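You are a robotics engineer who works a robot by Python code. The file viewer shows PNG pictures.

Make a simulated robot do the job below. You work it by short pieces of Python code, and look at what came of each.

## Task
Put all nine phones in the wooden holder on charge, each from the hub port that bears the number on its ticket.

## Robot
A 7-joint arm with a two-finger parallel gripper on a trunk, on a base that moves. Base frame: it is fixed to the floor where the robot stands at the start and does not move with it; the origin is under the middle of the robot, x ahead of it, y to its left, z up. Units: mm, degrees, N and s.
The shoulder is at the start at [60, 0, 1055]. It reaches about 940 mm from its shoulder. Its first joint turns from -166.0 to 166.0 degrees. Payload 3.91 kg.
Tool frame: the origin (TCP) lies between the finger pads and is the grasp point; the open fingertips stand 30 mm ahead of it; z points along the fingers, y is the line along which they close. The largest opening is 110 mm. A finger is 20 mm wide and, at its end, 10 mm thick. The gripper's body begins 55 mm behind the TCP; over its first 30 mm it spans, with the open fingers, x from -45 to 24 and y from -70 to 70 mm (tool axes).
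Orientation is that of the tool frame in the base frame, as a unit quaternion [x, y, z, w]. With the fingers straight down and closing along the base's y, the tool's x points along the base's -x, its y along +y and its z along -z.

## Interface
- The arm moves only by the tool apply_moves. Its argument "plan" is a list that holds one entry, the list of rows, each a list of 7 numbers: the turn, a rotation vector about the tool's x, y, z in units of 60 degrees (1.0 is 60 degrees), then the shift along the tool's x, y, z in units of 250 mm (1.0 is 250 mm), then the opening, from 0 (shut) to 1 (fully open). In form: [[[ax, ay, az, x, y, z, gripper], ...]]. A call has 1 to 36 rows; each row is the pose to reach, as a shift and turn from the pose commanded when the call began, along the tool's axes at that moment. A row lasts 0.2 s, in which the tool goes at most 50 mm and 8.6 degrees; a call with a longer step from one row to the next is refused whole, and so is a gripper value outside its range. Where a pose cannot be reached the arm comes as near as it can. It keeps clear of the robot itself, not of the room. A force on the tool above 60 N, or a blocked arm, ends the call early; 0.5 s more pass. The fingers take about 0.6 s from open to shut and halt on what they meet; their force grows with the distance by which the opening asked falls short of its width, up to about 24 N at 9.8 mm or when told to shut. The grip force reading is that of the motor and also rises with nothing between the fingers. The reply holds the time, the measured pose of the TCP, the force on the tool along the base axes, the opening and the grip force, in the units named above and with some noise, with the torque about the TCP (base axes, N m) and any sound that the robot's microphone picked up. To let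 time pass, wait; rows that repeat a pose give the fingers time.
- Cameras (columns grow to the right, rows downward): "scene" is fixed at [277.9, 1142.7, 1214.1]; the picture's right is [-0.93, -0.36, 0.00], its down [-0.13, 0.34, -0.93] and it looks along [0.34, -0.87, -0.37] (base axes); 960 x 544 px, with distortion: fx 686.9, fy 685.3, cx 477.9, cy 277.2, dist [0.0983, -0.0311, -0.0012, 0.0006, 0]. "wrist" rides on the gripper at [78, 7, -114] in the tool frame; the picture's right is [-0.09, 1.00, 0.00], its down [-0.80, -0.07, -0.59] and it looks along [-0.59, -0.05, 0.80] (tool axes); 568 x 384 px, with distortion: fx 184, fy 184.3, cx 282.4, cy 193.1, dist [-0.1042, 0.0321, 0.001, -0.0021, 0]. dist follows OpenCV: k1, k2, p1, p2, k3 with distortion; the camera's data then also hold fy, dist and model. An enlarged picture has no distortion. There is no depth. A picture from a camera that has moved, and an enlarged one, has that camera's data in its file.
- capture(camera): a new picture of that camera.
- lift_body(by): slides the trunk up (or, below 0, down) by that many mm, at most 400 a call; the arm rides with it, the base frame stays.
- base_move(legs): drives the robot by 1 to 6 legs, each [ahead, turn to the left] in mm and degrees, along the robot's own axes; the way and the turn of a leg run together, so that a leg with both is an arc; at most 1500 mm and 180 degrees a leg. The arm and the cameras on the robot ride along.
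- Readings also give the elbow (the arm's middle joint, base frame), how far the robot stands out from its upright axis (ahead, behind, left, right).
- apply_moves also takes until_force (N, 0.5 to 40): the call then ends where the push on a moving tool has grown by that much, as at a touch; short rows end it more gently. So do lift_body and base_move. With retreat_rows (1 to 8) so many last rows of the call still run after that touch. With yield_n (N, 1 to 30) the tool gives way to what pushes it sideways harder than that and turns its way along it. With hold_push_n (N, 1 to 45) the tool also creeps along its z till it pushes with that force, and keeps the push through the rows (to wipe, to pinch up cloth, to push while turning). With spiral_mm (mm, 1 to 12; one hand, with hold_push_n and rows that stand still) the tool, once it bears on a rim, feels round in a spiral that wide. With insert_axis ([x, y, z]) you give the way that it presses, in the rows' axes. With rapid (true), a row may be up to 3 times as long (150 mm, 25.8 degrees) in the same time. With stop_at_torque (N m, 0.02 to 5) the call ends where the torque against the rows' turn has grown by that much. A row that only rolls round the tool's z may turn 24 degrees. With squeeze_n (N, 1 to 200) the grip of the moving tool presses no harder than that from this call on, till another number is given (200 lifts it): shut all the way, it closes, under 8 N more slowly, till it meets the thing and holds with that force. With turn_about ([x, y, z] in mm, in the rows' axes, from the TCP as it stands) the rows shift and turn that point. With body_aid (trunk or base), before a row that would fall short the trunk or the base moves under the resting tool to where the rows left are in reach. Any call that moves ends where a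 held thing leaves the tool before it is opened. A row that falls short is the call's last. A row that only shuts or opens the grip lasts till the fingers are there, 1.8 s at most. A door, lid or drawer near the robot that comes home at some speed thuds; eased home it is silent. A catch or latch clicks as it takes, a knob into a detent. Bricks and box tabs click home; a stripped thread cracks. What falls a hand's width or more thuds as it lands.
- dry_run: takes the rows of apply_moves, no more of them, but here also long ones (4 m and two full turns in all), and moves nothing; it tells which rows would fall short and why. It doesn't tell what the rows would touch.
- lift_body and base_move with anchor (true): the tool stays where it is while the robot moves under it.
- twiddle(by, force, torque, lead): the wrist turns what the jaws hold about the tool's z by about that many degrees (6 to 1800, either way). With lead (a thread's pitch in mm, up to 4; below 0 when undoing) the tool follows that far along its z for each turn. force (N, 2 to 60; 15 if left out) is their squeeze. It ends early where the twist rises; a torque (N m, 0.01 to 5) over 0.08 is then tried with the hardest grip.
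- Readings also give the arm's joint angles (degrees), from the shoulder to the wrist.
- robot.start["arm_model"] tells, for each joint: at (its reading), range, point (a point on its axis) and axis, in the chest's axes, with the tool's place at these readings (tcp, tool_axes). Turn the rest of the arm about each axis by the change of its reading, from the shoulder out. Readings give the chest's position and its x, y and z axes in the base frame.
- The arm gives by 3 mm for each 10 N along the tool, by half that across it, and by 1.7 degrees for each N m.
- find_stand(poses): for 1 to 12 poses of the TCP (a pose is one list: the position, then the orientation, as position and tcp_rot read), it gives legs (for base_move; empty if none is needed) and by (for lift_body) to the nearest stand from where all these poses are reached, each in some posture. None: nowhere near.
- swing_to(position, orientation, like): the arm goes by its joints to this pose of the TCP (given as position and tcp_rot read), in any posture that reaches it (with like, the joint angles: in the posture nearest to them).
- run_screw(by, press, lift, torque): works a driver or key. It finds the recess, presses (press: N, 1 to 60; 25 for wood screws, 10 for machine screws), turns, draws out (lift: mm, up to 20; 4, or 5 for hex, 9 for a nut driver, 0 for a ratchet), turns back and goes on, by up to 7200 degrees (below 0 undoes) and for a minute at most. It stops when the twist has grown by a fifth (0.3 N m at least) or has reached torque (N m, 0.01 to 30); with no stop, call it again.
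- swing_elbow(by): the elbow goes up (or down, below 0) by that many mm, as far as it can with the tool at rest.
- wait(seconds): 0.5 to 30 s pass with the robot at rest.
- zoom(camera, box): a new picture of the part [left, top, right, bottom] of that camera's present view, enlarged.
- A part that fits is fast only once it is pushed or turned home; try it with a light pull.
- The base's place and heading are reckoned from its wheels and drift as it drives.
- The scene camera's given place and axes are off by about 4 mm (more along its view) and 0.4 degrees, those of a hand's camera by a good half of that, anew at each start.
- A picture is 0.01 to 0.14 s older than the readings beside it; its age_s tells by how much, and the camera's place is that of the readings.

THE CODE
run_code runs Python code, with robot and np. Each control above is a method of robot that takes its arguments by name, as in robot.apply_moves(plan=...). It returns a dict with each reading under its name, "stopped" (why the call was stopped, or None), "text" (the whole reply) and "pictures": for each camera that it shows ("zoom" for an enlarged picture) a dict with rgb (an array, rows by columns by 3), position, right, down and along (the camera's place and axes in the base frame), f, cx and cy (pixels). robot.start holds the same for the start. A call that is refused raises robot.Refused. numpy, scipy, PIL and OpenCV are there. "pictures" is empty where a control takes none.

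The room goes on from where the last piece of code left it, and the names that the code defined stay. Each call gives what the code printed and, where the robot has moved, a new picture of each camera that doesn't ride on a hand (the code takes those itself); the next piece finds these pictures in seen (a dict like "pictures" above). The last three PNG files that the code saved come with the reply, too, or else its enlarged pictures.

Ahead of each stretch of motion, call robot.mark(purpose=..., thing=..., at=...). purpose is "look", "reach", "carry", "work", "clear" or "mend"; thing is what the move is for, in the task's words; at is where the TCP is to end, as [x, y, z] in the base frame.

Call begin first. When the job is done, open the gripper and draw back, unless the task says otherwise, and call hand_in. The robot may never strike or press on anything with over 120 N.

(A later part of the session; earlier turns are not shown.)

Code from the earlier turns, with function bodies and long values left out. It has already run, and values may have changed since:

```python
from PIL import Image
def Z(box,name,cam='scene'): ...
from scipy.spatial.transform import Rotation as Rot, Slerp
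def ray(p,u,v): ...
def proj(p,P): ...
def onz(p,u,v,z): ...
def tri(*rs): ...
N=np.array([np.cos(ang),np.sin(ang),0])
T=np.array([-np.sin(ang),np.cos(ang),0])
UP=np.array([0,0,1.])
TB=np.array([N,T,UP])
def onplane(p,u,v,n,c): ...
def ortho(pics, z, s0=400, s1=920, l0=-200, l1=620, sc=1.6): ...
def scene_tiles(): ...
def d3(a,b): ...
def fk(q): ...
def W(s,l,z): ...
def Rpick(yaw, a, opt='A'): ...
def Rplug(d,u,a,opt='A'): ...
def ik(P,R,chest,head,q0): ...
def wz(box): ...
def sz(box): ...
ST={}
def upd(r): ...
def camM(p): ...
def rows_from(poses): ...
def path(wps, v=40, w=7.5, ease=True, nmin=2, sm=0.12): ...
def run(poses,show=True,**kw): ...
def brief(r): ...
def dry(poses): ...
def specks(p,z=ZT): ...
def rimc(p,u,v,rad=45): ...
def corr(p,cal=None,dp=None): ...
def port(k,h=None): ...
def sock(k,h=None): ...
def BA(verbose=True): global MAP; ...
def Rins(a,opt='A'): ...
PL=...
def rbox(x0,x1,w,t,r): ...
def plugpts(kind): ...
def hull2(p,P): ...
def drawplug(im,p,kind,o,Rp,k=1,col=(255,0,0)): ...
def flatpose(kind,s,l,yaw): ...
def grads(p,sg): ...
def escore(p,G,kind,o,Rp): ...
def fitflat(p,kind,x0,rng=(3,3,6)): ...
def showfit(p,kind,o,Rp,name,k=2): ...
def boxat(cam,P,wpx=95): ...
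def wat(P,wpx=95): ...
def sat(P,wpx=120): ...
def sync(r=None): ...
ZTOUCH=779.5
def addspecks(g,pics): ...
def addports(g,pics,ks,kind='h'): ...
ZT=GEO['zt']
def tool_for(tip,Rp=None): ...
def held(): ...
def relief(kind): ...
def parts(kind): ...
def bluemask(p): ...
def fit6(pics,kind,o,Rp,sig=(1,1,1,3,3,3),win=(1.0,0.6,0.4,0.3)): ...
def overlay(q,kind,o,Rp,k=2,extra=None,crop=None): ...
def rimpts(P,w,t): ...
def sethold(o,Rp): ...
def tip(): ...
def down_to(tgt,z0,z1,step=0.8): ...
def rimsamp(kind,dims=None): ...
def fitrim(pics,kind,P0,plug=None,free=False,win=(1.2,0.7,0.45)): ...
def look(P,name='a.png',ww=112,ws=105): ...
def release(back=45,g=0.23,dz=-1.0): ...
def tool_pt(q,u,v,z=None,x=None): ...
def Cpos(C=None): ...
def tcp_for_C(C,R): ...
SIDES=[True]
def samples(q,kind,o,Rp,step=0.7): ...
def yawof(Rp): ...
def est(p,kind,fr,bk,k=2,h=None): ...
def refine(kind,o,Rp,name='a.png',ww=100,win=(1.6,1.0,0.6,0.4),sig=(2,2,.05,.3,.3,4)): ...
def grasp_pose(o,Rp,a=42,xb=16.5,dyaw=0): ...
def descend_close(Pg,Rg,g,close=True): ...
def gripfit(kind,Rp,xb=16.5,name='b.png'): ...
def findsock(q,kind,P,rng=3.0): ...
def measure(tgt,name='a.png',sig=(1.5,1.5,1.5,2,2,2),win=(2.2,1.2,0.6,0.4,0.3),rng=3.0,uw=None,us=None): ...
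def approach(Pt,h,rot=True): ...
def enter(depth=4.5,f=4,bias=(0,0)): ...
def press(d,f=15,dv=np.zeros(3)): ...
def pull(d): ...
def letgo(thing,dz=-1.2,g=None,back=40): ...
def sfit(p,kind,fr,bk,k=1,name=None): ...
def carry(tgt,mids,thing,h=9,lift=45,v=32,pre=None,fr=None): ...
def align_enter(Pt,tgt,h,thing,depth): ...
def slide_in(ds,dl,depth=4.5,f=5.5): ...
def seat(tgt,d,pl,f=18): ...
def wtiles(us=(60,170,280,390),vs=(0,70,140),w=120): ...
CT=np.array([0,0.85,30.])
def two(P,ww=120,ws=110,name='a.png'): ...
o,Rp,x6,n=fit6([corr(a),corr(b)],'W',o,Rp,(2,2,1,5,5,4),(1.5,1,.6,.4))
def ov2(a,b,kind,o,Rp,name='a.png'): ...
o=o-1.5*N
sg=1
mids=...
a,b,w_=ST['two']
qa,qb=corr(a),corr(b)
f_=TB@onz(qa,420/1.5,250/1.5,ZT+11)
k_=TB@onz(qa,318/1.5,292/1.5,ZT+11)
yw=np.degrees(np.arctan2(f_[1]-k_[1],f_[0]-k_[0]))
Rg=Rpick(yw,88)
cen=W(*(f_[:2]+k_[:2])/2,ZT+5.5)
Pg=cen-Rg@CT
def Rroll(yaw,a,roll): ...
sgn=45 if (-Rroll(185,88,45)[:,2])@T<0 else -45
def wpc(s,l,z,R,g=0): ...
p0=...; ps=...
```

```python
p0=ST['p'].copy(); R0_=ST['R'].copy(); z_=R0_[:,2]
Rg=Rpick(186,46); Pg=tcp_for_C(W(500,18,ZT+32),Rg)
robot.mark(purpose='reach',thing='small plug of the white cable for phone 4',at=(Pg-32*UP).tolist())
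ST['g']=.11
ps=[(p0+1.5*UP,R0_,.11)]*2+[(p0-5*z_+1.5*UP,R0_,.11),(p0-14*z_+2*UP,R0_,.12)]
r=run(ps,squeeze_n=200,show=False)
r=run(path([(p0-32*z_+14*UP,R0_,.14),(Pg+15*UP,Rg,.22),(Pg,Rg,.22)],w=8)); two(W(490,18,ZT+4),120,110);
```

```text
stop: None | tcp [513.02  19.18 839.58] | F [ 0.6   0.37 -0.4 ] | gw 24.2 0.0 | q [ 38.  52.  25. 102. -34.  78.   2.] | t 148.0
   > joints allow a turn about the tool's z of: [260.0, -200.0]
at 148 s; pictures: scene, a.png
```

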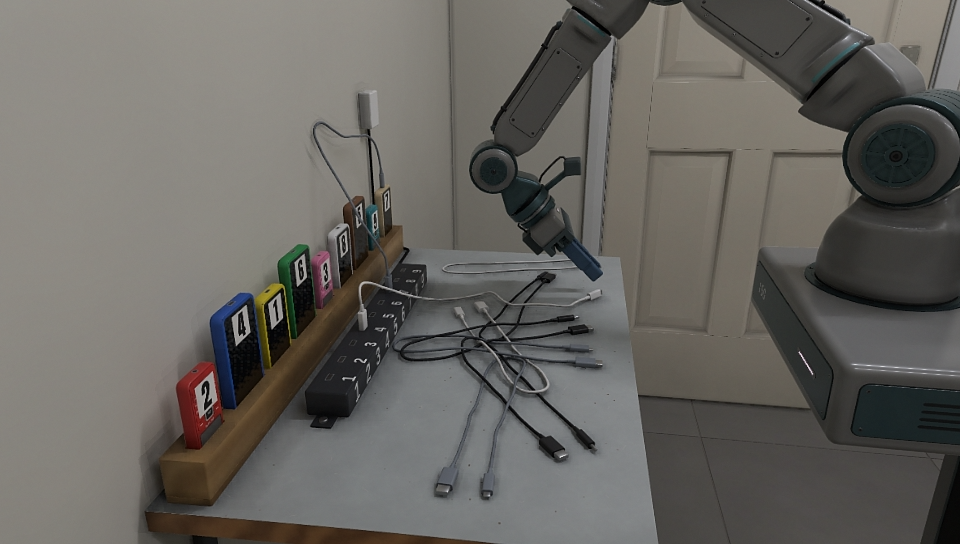

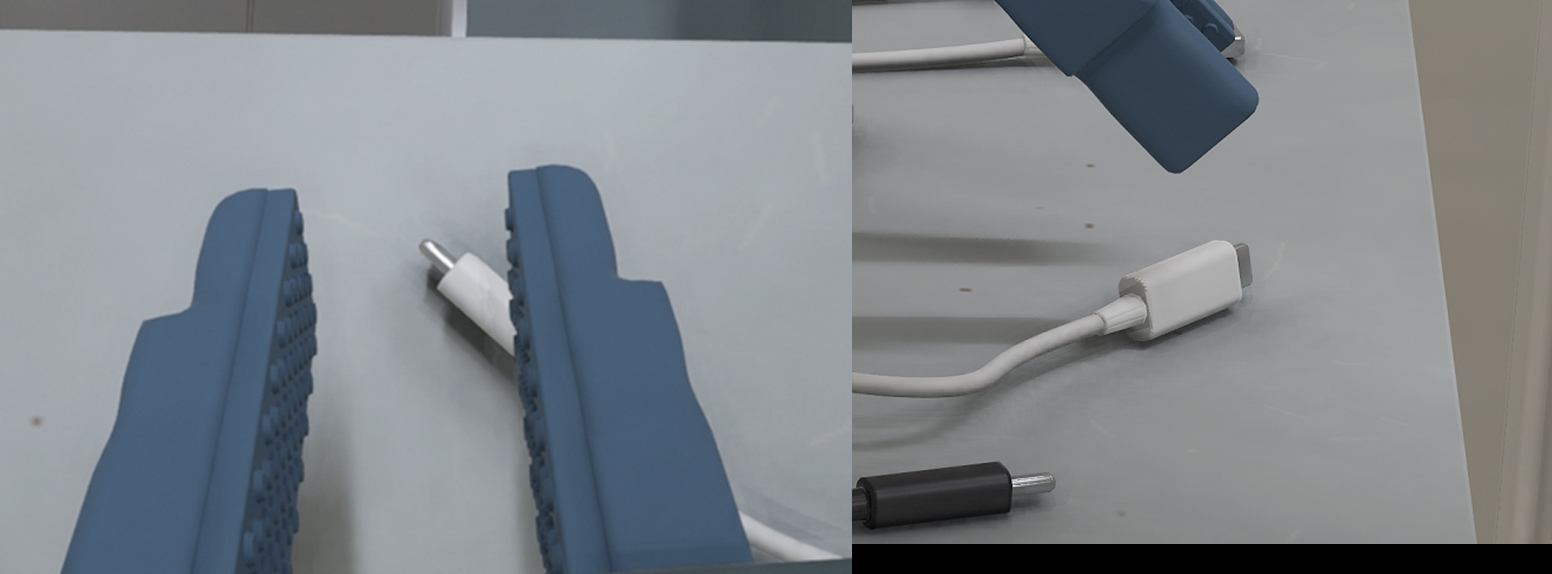

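```python
tl=wtiles(us=(150,260,370),vs=(70,130,190),w=120); Image.fromarray(ortho(tl,ZT+5,440,680,-80,200,3.6)).save('a.png')
qs=sz([440,255,630,345]); Image.fromarray(qs['rgb']).save('b.png')
Image.fromarray(ortho([corr(qs)],ZT+4,440,720,-80,200,3.2)).save('c.png')
```

```text
at 148 s; pictures: a.png, b.png, c.png
```

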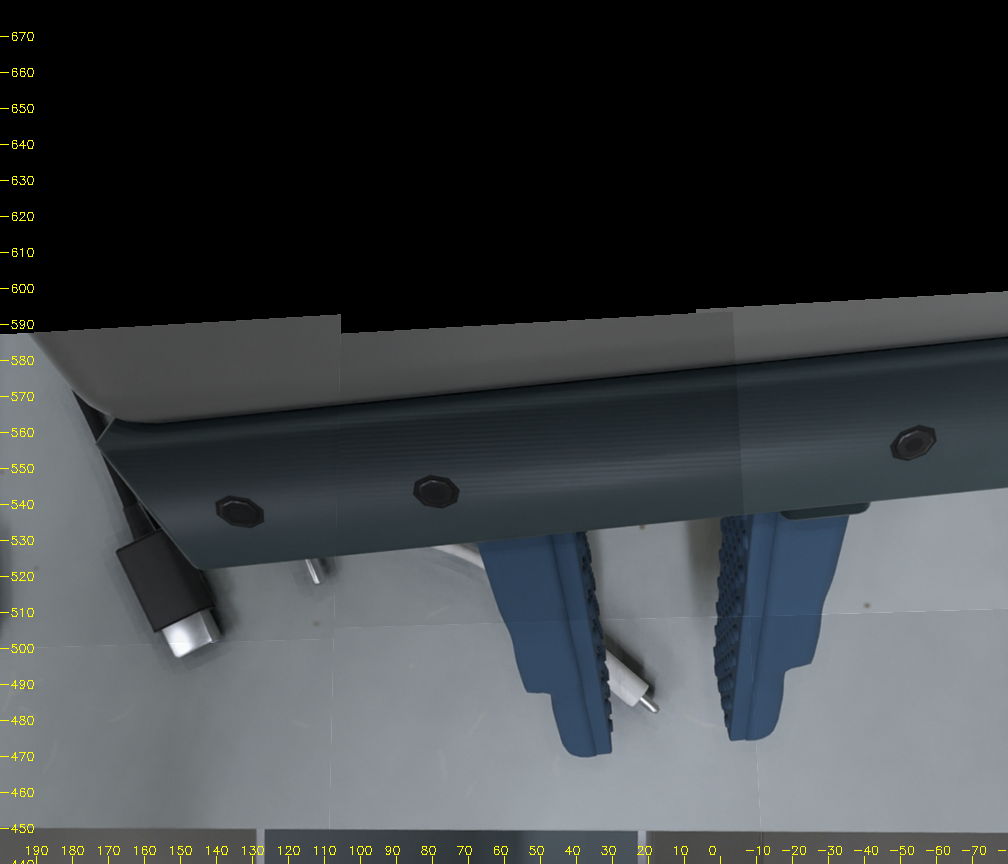

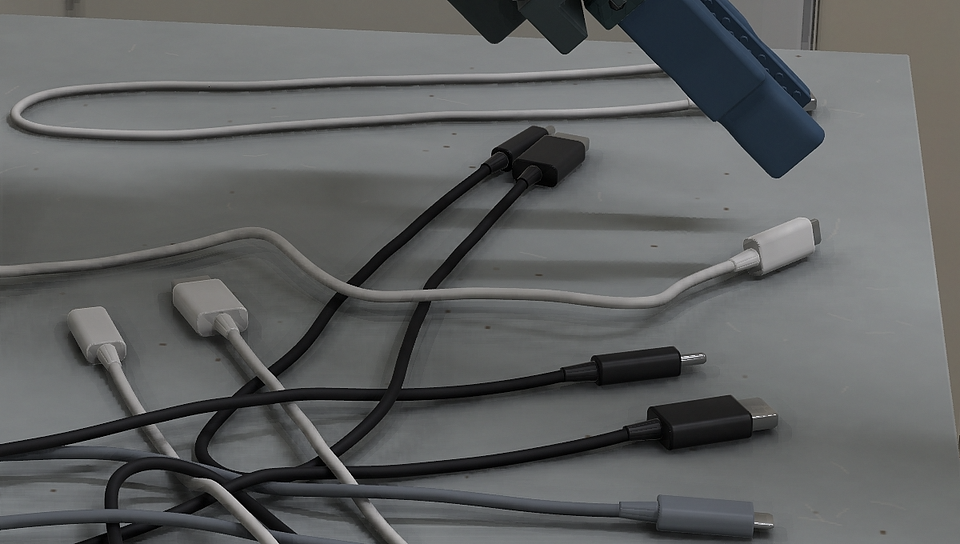

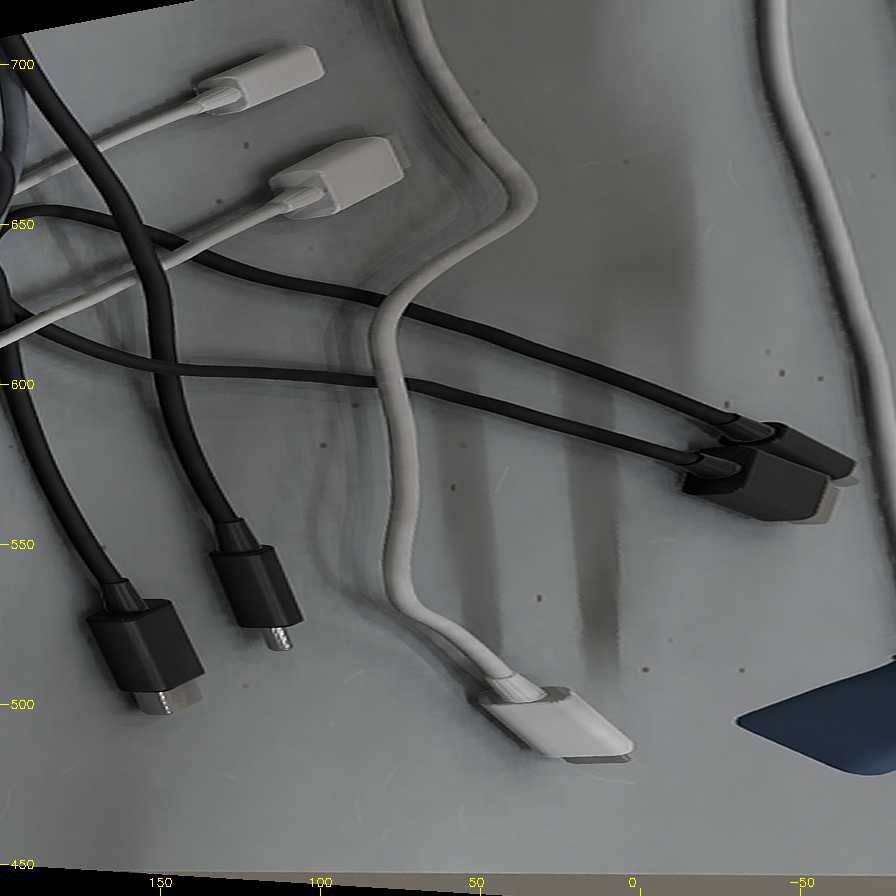

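```python
Rg=Rpick(-122,88); cen=W(521,66,ZT+1.5); Pg=cen-Rg@CT
robot.mark(purpose='mend',thing='bend in the white lead behind the small plug',at=Pg.tolist())
r=run(path([(Pg+45*UP,Rg,.18),(Pg+25*UP,Rg,.18)],w=8)); two(cen,130,110);
```

```text
stop: None | tcp [521.08  66.35 835.18] | F [ 0.73  0.04 -0.1 ] | gw 20.4 0.1 | q [ 55.  39.  41. 130. -57.  32. -28.] | t 150.6
   > joints allow a turn about the tool's z of: [310.0, -160.0]
at 151 s; pictures: scene, a.png
```

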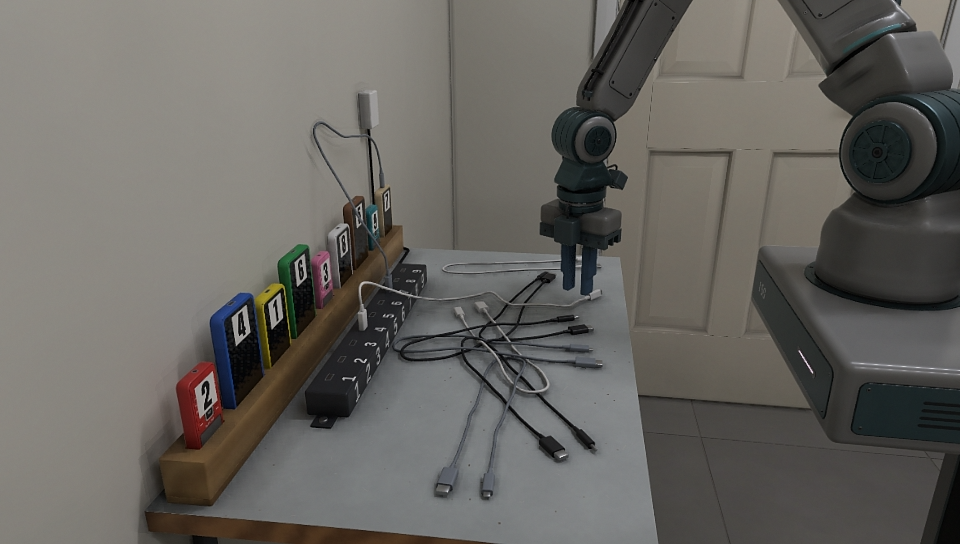

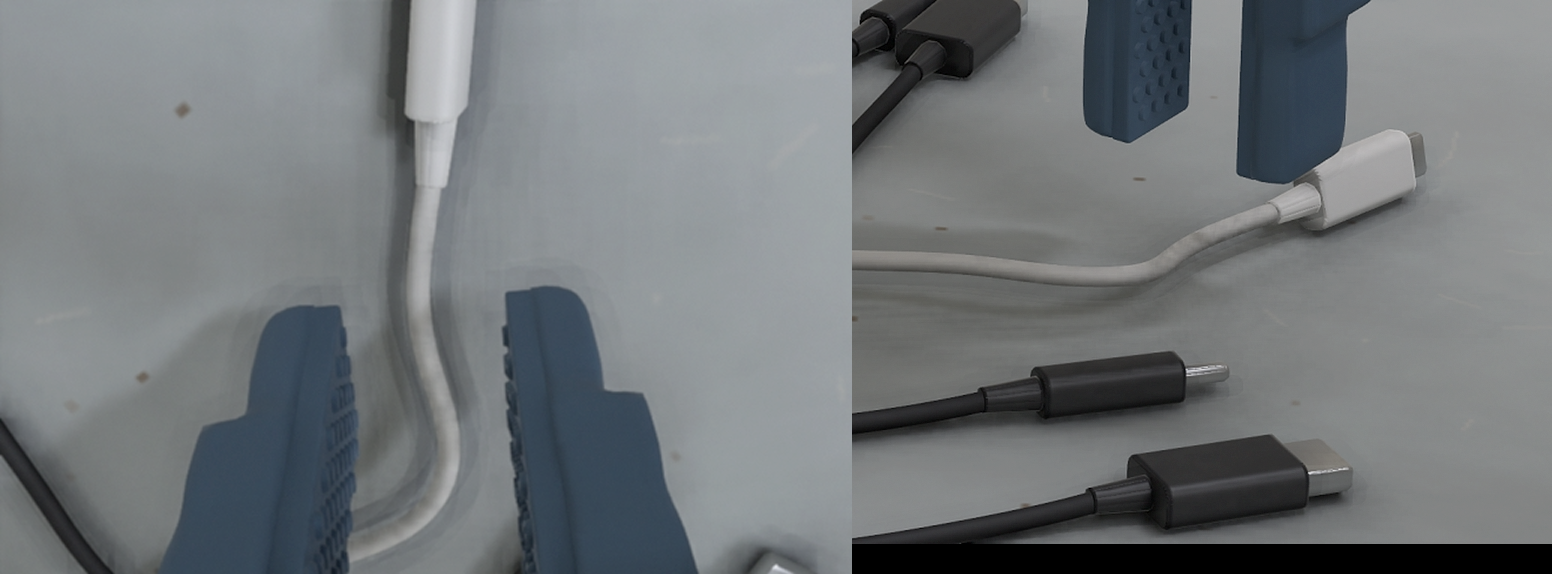

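```python
a,b,w_=ST['two']; qa=corr(a)
pts=[TB@onz(qa,u/1.5,v/1.5,ZT+6) for u,v in ((430,185),(420,300),(432,385),(447,450),(425,515),(360,545))]; print(np.array(pts))
c=pts[2]; yw=np.degrees(np.arctan2(pts[1][1]-pts[3][1],pts[1][0]-pts[3][0])); print(yw)
Rg=Rpick(yw,88); Pg=W(c[0],c[1],ZT+1.8)-Rg@CT
r=run(path([(Pg+8*UP,Rg,.14),(Pg,Rg,.14)],v=8)); r=run([(ST['p'],ST['R'],0)]*2,squeeze_n=10)
ps=path([wpc(c[0]-2,c[1]-3,ZT+16,Rg),wpc(490,22,ZT+24,Rpick(195,88)),wpc(472,0,ZT+24,Rpick(140,88))],v=14,w=7)
ps+=[ps[-1]]*6
robot.mark(purpose='mend',thing='bend the white lead straight',at=ps[-1][0].tolist())
r=run(ps); Image.fromarray(sz([340,230,660,380])['rgb']).save('b.png')
Image.fromarray(ST['w']['rgb']).resize((1136,768),Image.LANCZOS).save('a.png')
```

```text
[[509.14  51.49 786.02]
 [520.88  64.74 786.02]
 [528.02  77.43 786.02]
 [533.18  88.53 786.02]
 [543.81  96.71 786.02]
 [556.67  95.   786.02]]
-117.33140347702428
stop: None | tcp [531.33  77.27 812.93] | F [-0.7  -0.35 -0.5 ] | gw 15.5 0.0 | q [ 50.  43.  38. 128. -61.  30. -26.] | t 152.3
   > joints allow a turn about the tool's z of: [320.0, -160.0]
stop: None | tcp [531.56  77.44 812.63] | F [ 0.45 -0.72  0.3 ] | gw 3.1 9.9 | q [ 50.  43.  38. 128. -61.  30. -26.] | t 154.0
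   > mean force: [0.11, -0.08, 0.08]
   > joints allow a turn about the tool's z of: [320.0, -160.0]
stop: None | tcp [473.13   0.09 833.93] | F [-0.06  0.63 -0.9 ] | gw 3.1 9.8 | q [ 51.  33.  20. 131. -28.  22.  32.] | t 158.9
   > mean force: [0.27, 0.05, -0.31]
   > joints allow a turn about the tool's z of: [230.0, -240.0]
at 159 s; pictures: scene, b.png, a.png
```

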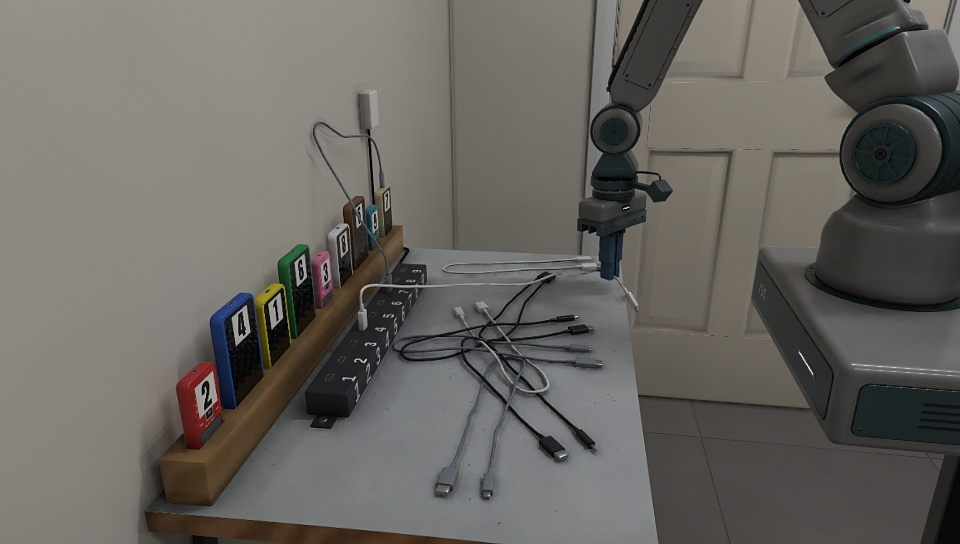

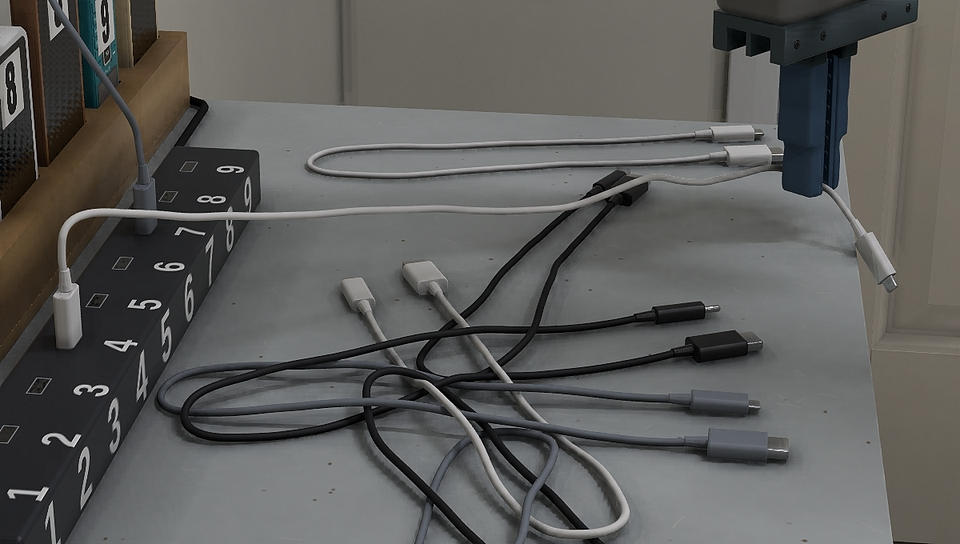

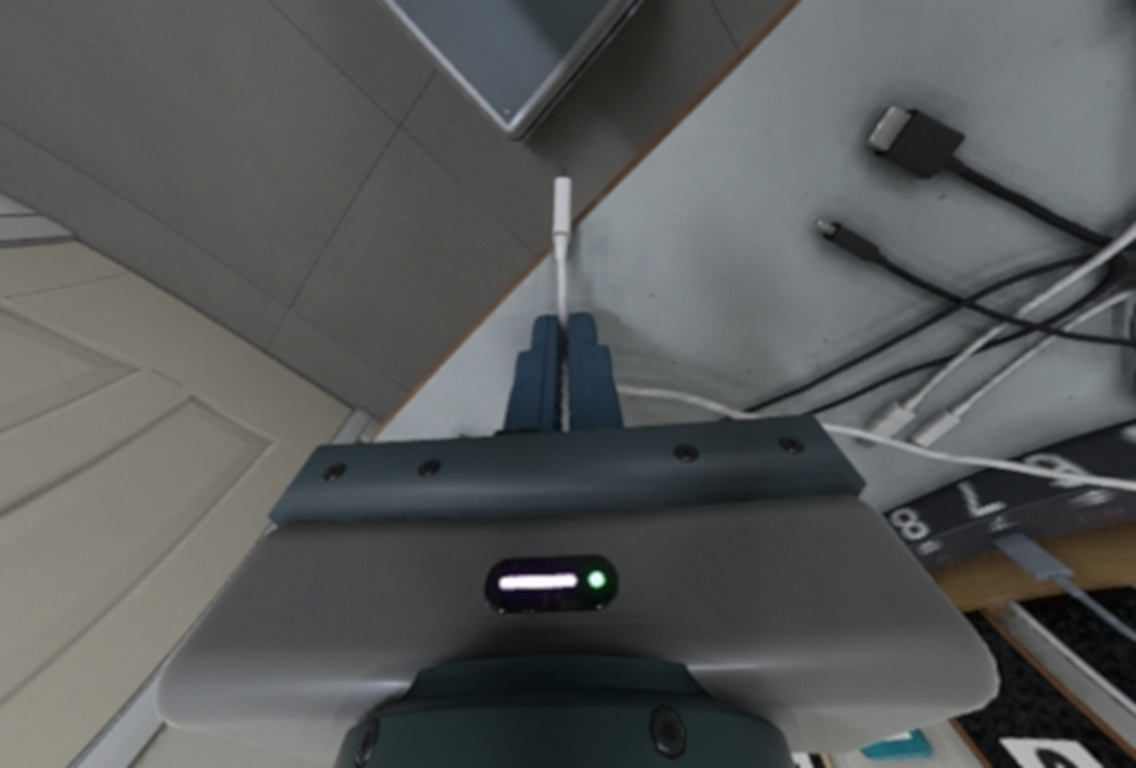

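```python
r=run(path([wpc(505,25,ZT+28,Rroll(185,80,-15)),wpc(545,52,ZT+20,Rroll(205,84,-35)),wpc(550,55,ZT+10,Rroll(207,88,-40))],v=14,w=7))
qs=sz([440,245,630,345]); Image.fromarray(qs['rgb']).save('b.png')
Image.fromarray(ST['w']['rgb']).resize((1136,768),Image.LANCZOS).save('a.png')
```

```text
stop: None | tcp [558.88  36.69 812.33] | F [ 0.69 -0.57 -0.4 ] | gw 3.1 9.5 | q [ 65.  67.  50.  97. -24.  69. -35.] | t 162.1
   > joints allow a turn about the tool's z of: [280.0, -170.0]
at 162 s; pictures: scene, b.png, a.png
```

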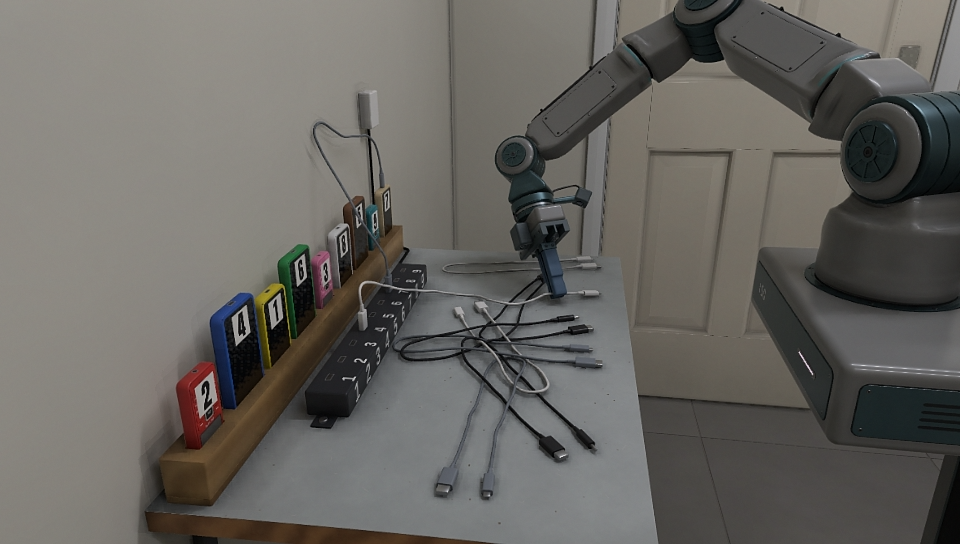

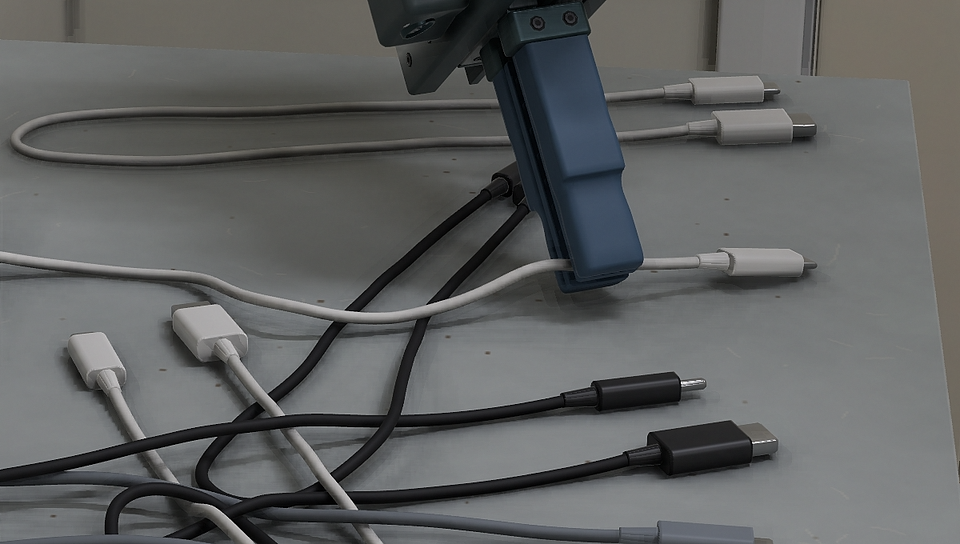

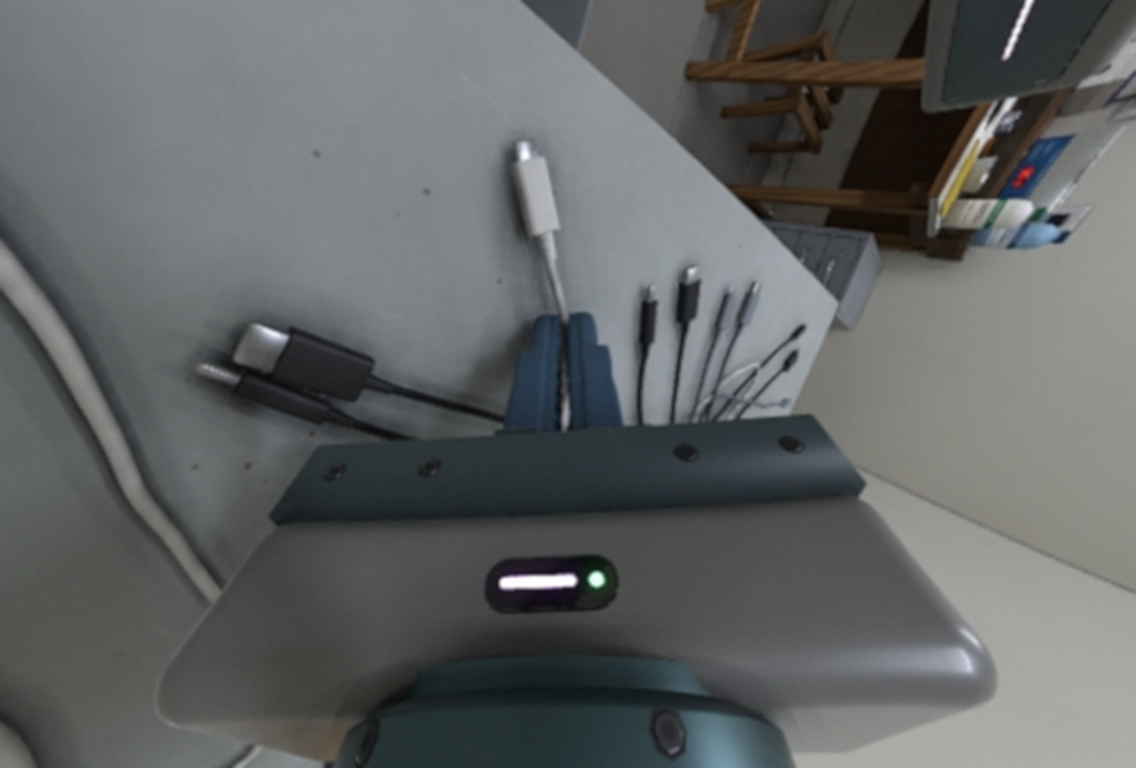

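```python
p0=ST['p'].copy(); R0_=ST['R'].copy(); z_=R0_[:,2]
Rg=Rpick(205,48); Pg=tcp_for_C(W(508,30,ZT+36),Rg)
robot.mark(purpose='reach',thing='small plug of the white cable for phone 4',at=(Pg-36*UP).tolist())
r=run([(p0+1.5*UP,R0_,.1)]*2+[(p0-6*z_+1.5*UP,R0_,.11),(p0-16*z_+2*UP,R0_,.12)],squeeze_n=200,show=False)
r=run(path([(p0-36*z_+14*UP,R0_,.14),(Pg+15*UP,Rg,.24),(Pg,Rg,.26)],w=8)); two(W(500,28,ZT+4),130,120);
```

```text
stop: None | tcp [520.36  33.32 844.89] | F [ 0.51 -0.02  0.  ] | gw 28.3 0.0 | q [ 38.  51.  33. 108. -47.  77.  -0.] | t 166.2
   > joints allow a turn about the tool's z of: [270.0, -190.0]
at 166 s; pictures: scene, a.png
```

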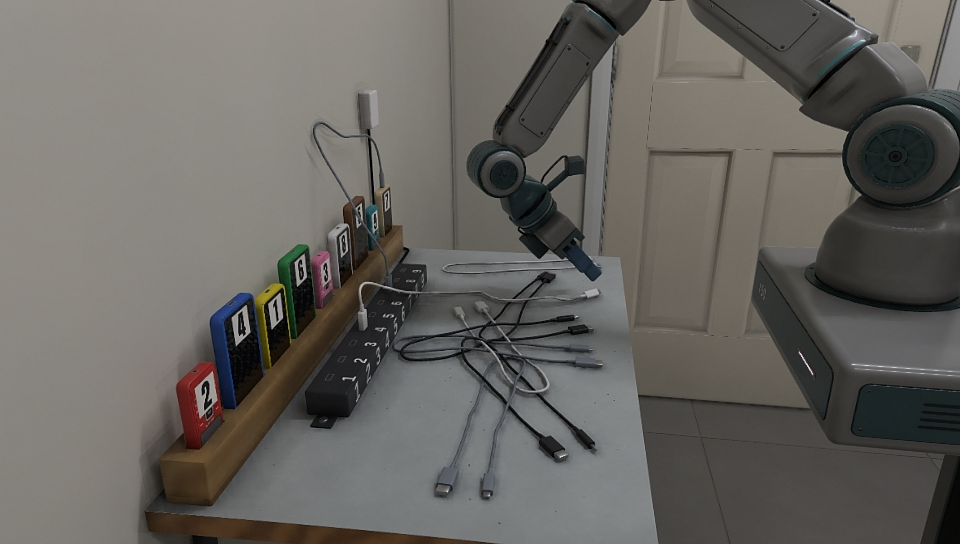

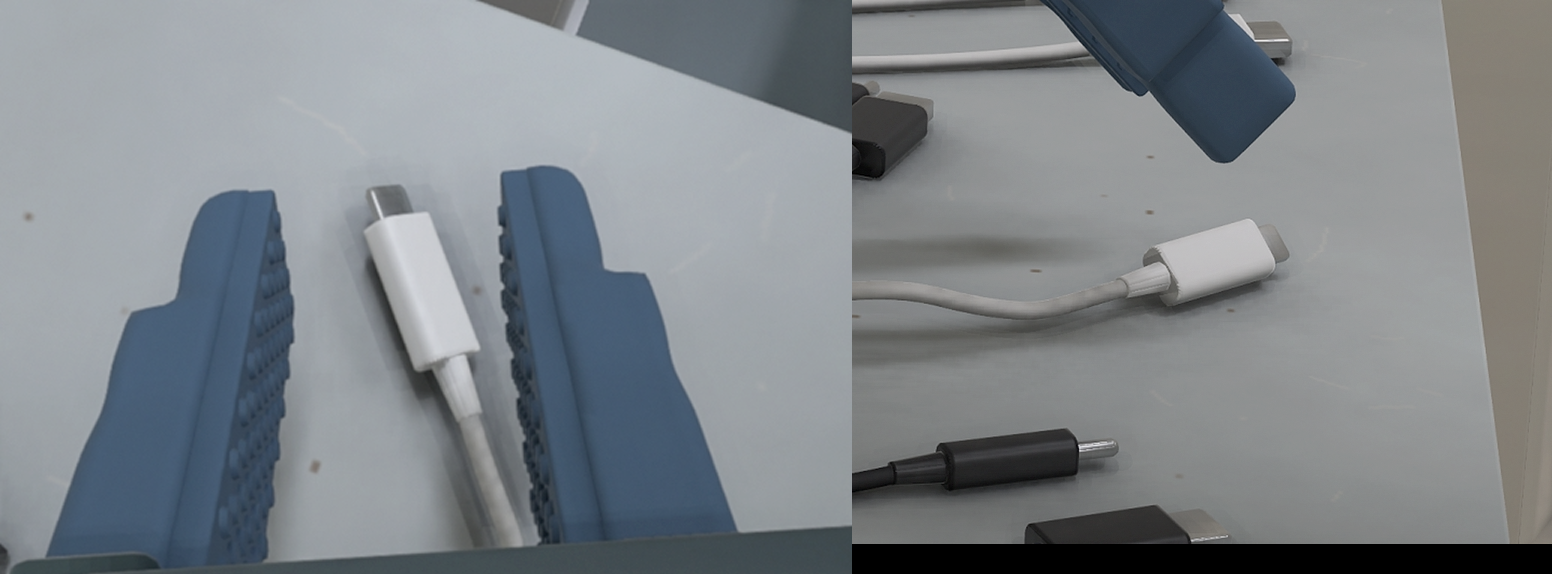

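```python
a,b,w_=ST['two']
def est3(kind,wf,wb,sf,sb,rolls,name='a.png',k=1.5):
    a,b,w_=ST['two']; qa,qb=corr(a),corr(b)
    def pt(wp,sp_):
        (ow,dw),(os_,ds)=ray(qa,(wp[0]+.5)/k-.5,(wp[1]+.5)/k-.5),ray(qb,sp_[0]-w_+130,sp_[1]); t=np.linalg.lstsq(np.array([dw,-ds]).T,os_-ow,rcond=None)[0]
        return ow+t[0]*dw,os_+t[1]*ds
    (F,F2),(B,B2)=pt(wf,sf),pt(wb,sb); sh=(F-F2+B-B2)/2; qb['position']=qb['position']+sh
    d=(F-B)/np.linalg.norm(F-B); y=np.cross(UP,d); y/=np.linalg.norm(y); R0_=np.array([d,y,np.cross(d,y)]).T
    o=F-d*PL[kind]['ml']; SIDES[0]=True; out=[]
    for ro in rolls:
        oo,RR,x6,n=fit6([qa,qb],kind,o,R0_@Rot.from_euler('x',ro,degrees=True).as_matrix(),(1.5,1.5,1.5,12,4,4),(1.2,.8,.5,.35))
        out.append((sum(n),oo,RR)); print(ro,x6,n)
    _,o,Rp=max(out,key=lambda t:t[0])
    print('len',np.linalg.norm(F-B),'shift',TB@sh,'o',TB@o,'yaw',yawof(Rp),'pitch',np.degrees(np.arcsin(Rp[2,0])),'roll',np.degrees(np.arctan2(Rp[2,1],Rp[2,2])))
    Image.fromarray(np.hstack([overlay(q,kind,o,Rp,2,None,(700,760,12)) for q in (qa,qb)])).save(name); return o,Rp
# points: tip centre and end of the strain relief
o,Rp=est3('W',(385,188),(469,418),(1280,243),(1124,288),(-50,))
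```

```text
-50 [ 0.48  1.58 -0.94 -0.08  1.97  3.  ] [133, 87]
len 41.92747881620268 shift [ 1.28  0.04 -0.19] o [490.64  19.42 783.82] yaw -138.7665992222513 pitch -4.084290199748397 roll -50.059220142936454
at 166 s; pictures: a.png
```

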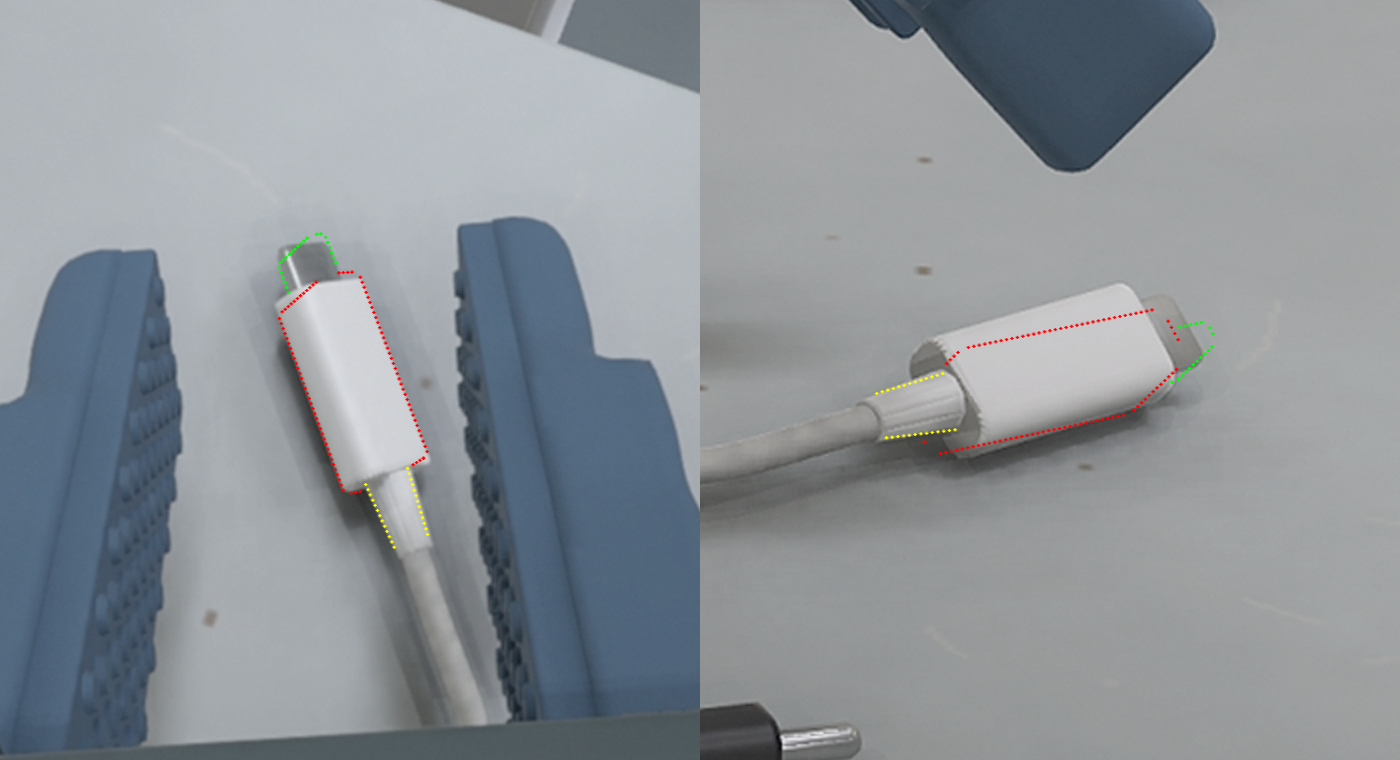

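```python
o,Rp=est3('W',(385,188),(469,418),(1280,243),(1124,288),(40,55))
```

```text
40 [-0.08  0.53  0.15  4.93  0.1   0.82] [145, 132]
55 [ -0.08   0.56   0.01 -10.15   0.2    0.84] [145, 132]
len 41.92747881620268 shift [ 1.28  0.04 -0.19] o [491.05  19.76 786.09] yaw -138.5122810977257 pitch -0.0445208605307512 roll 44.931122988218796
at 166 s; pictures: a.png
```

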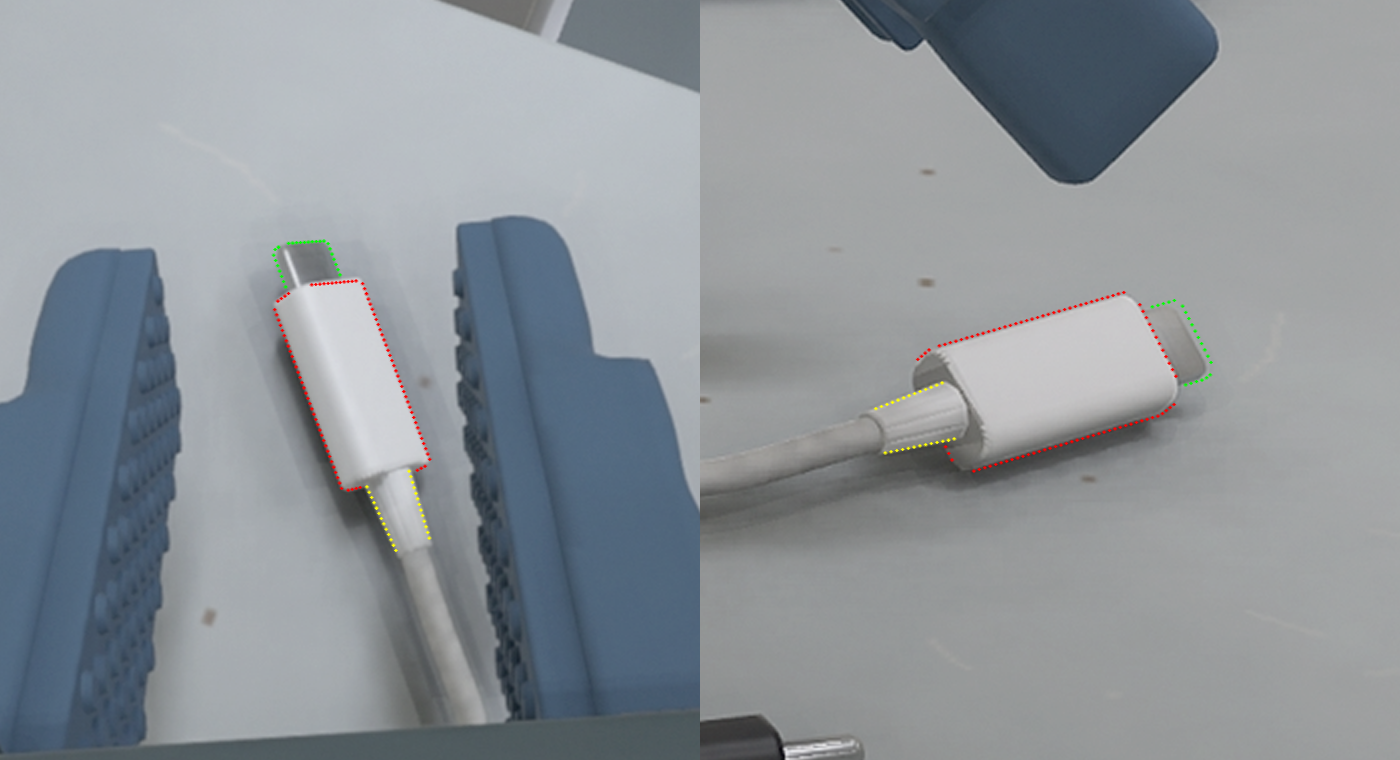

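```python
PL['W'].update(Wd=12.0,ml=6.3,mw=8.2,mt=2.4)
yw=yawof(Rp); rho=15; Rg=Rroll(yw,46,rho); d=Rp[:,0]*[1,1,0]; d/=np.linalg.norm(d); ur=Rot.from_rotvec(np.radians(rho)*d).apply(UP)
axp=o-16*d; Cg=axp-ur*(axp[2]-(ZTOUCH+4.6))/ur[2]; Pg=tcp_for_C(Cg,Rg)
r=run(path([(Pg+22*UP,Rg,.18),(Pg+12*UP,Rg,.16)],v=10,w=6))
pz=wat(o-12*d,100); q=corr(pz); SIDES[0]=True; o,Rp,x6,n=fit6([q],'W',o,Rp,(2,2,2,1,.5,3),(2,1.2,.7,.4)); print(x6,n,TB@o)
v_=(o-q['position']); o=q['position']+v_*(786.05-q['position'][2])/v_[2]
Image.fromarray(overlay(q,'W',o,Rp,2)).save('a.png')
axp=o-16*d; Cg=axp-ur*(axp[2]-(ZTOUCH+4.6))/ur[2]; print('shift',TB@(tcp_for_C(Cg,Rg)-Pg)); Pg=tcp_for_C(Cg,Rg)
r=run([(Pg+z*UP,Rg,.16) for z in (10,6,3.5,2,1,0.2,-0.6,-1.4,-2.1)],until_force=2); print('C',TB@Cpos())
two(axp,90,90,'b.png');
```

```text
stop: None | tcp [509.3   45.26 824.65] | F [-0.53 -0.08  0.5 ] | gw 18.0 0.1 | q [ 29.  50.  28. 120. -66.  71.  16.] | t 168.0
   > joints allow a turn about the tool's z of: [270.0, -190.0]
[-1.18  0.23  1.79  0.77  0.13 -0.16] [111] [491.2   21.36 787.52]
shift [0.07 0.98 0.  ]
stop: stopped in row 7: the force on the tool changed by as much as was asked; the commanded pose now lies on the row's line, as far along as the tool got | tcp [508.58  44.46 812.18] | F [-0.09 -0.39  1.4 ] | gw 17.9 0.1 | q [ 28.  51.  27. 119. -67.  70.  18.] | t 169.8
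   > joints allow a turn about the tool's z of: [270.0, -190.0]
   > stopped in row 7: the force on the tool changed by as much as was asked; the commanded pose now lies on the row's line, as far along as the tool got
C [502.68  30.33 784.5 ]
at 170 s; pictures: scene, a.png, b.png
```

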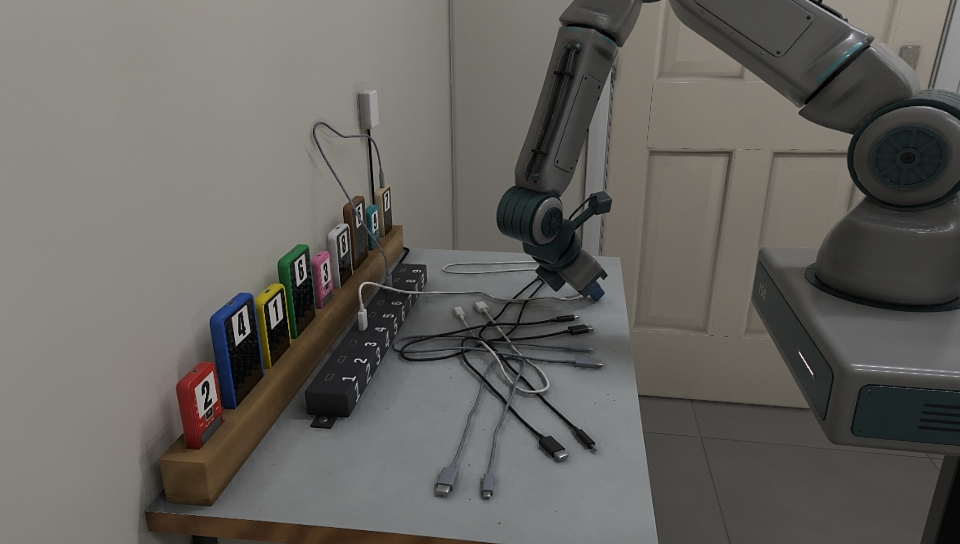

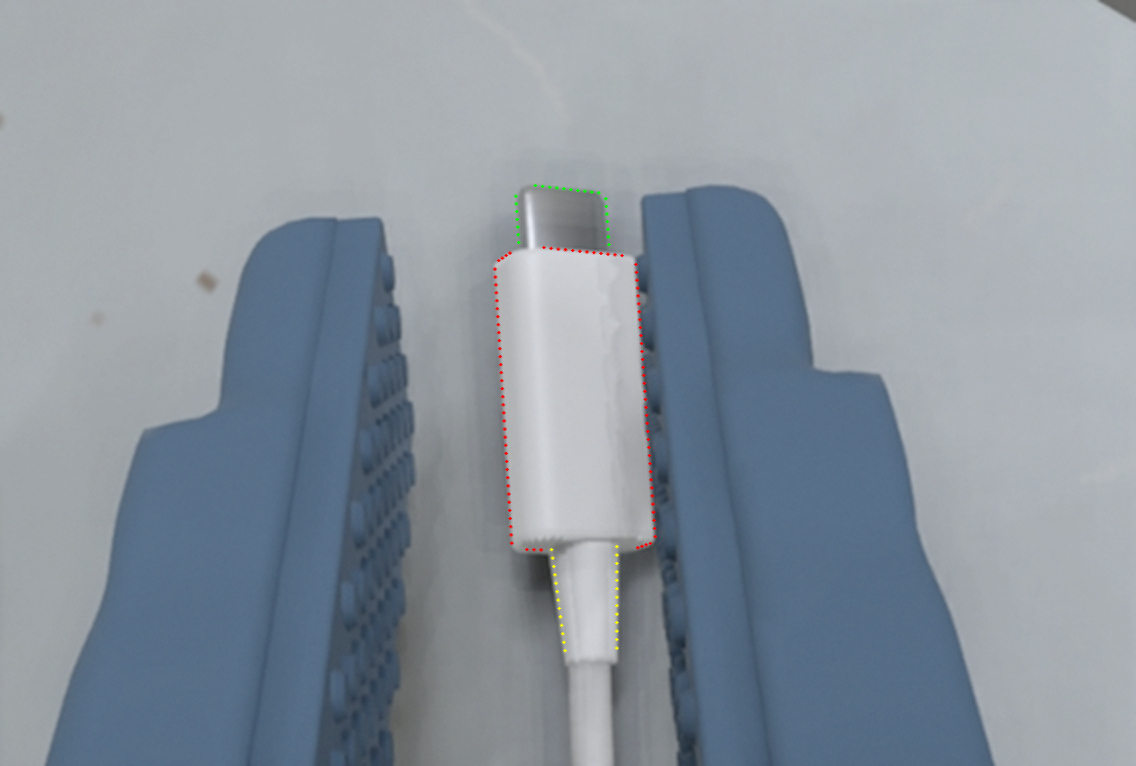

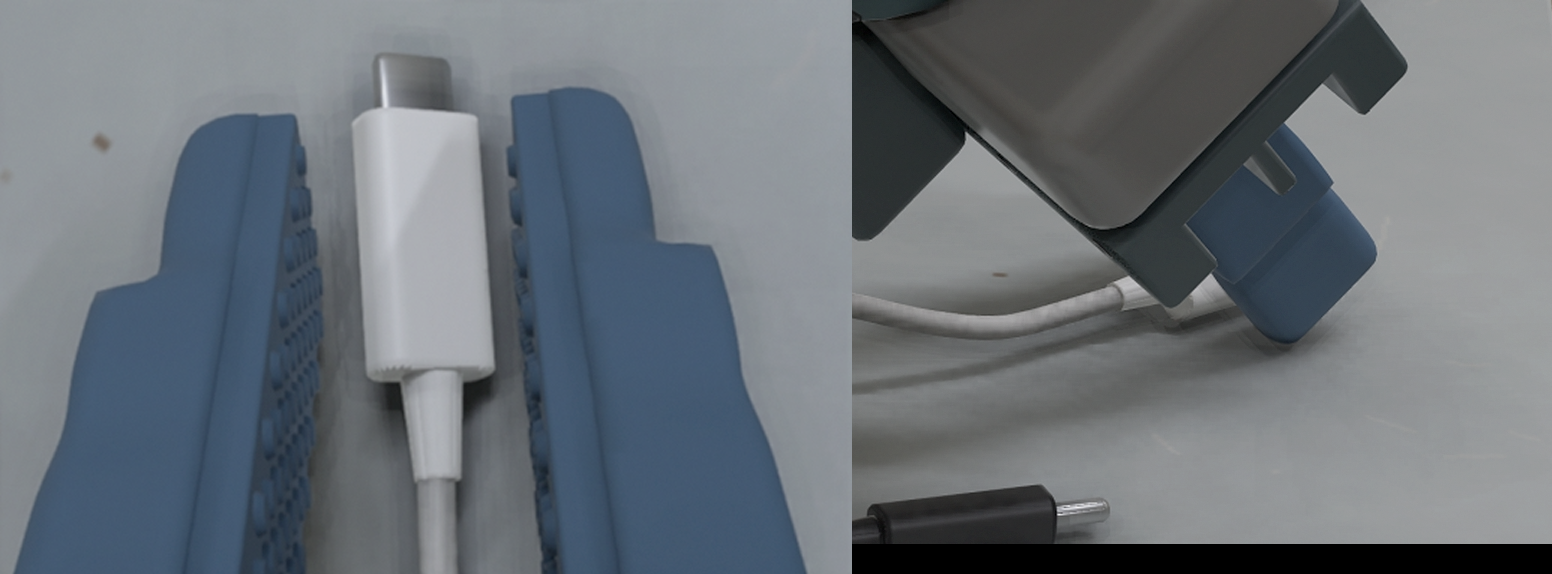

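```python
p0=ST['p'].copy(); R0_=ST['R'].copy(); C0=Cpos()
r=run([(p0-0.4*UP,R0_,0),(p0-0.8*UP,R0_,0),(p0-0.8*UP,R0_,0)],squeeze_n=5)
C1=Cpos(); p1=ST['p'].copy(); R1=ST['R'].copy(); ps=[]
for dr in (3,6,9,12,15,15):
    Q=Rot.from_rotvec(np.radians(-dr)*d).as_matrix(); R=Q@R1; C=C1+(16*(np.sin(np.radians(15-dr))-np.sin(np.radians(15))))*UP
    ps.append((tcp_for_C(C,R),R,0))
r=run(ps); print('C',TB@Cpos())
two(axp,90,90,'b.png');
```

```text
stop: None | tcp [508.76  45.72 812.34] | F [ 0.39 -0.09  0.3 ] | gw 13.5 3.1 | q [ 28.  52.  27. 119. -67.  70.  18.] | t 171.0
   > joints allow a turn about the tool's z of: [270.0, -190.0]
stop: None | tcp [514.04  39.25 808.31] | F [-0.29 -0.34  3.6 ] | gw 11.4 4.8 | q [ 33.  54.  30. 113. -59.  73.  -2.] | t 172.5
   > joints allow a turn about the tool's z of: [280.0, -180.0]
C [503.3   30.8  779.78]
at 173 s; pictures: scene, b.png
```

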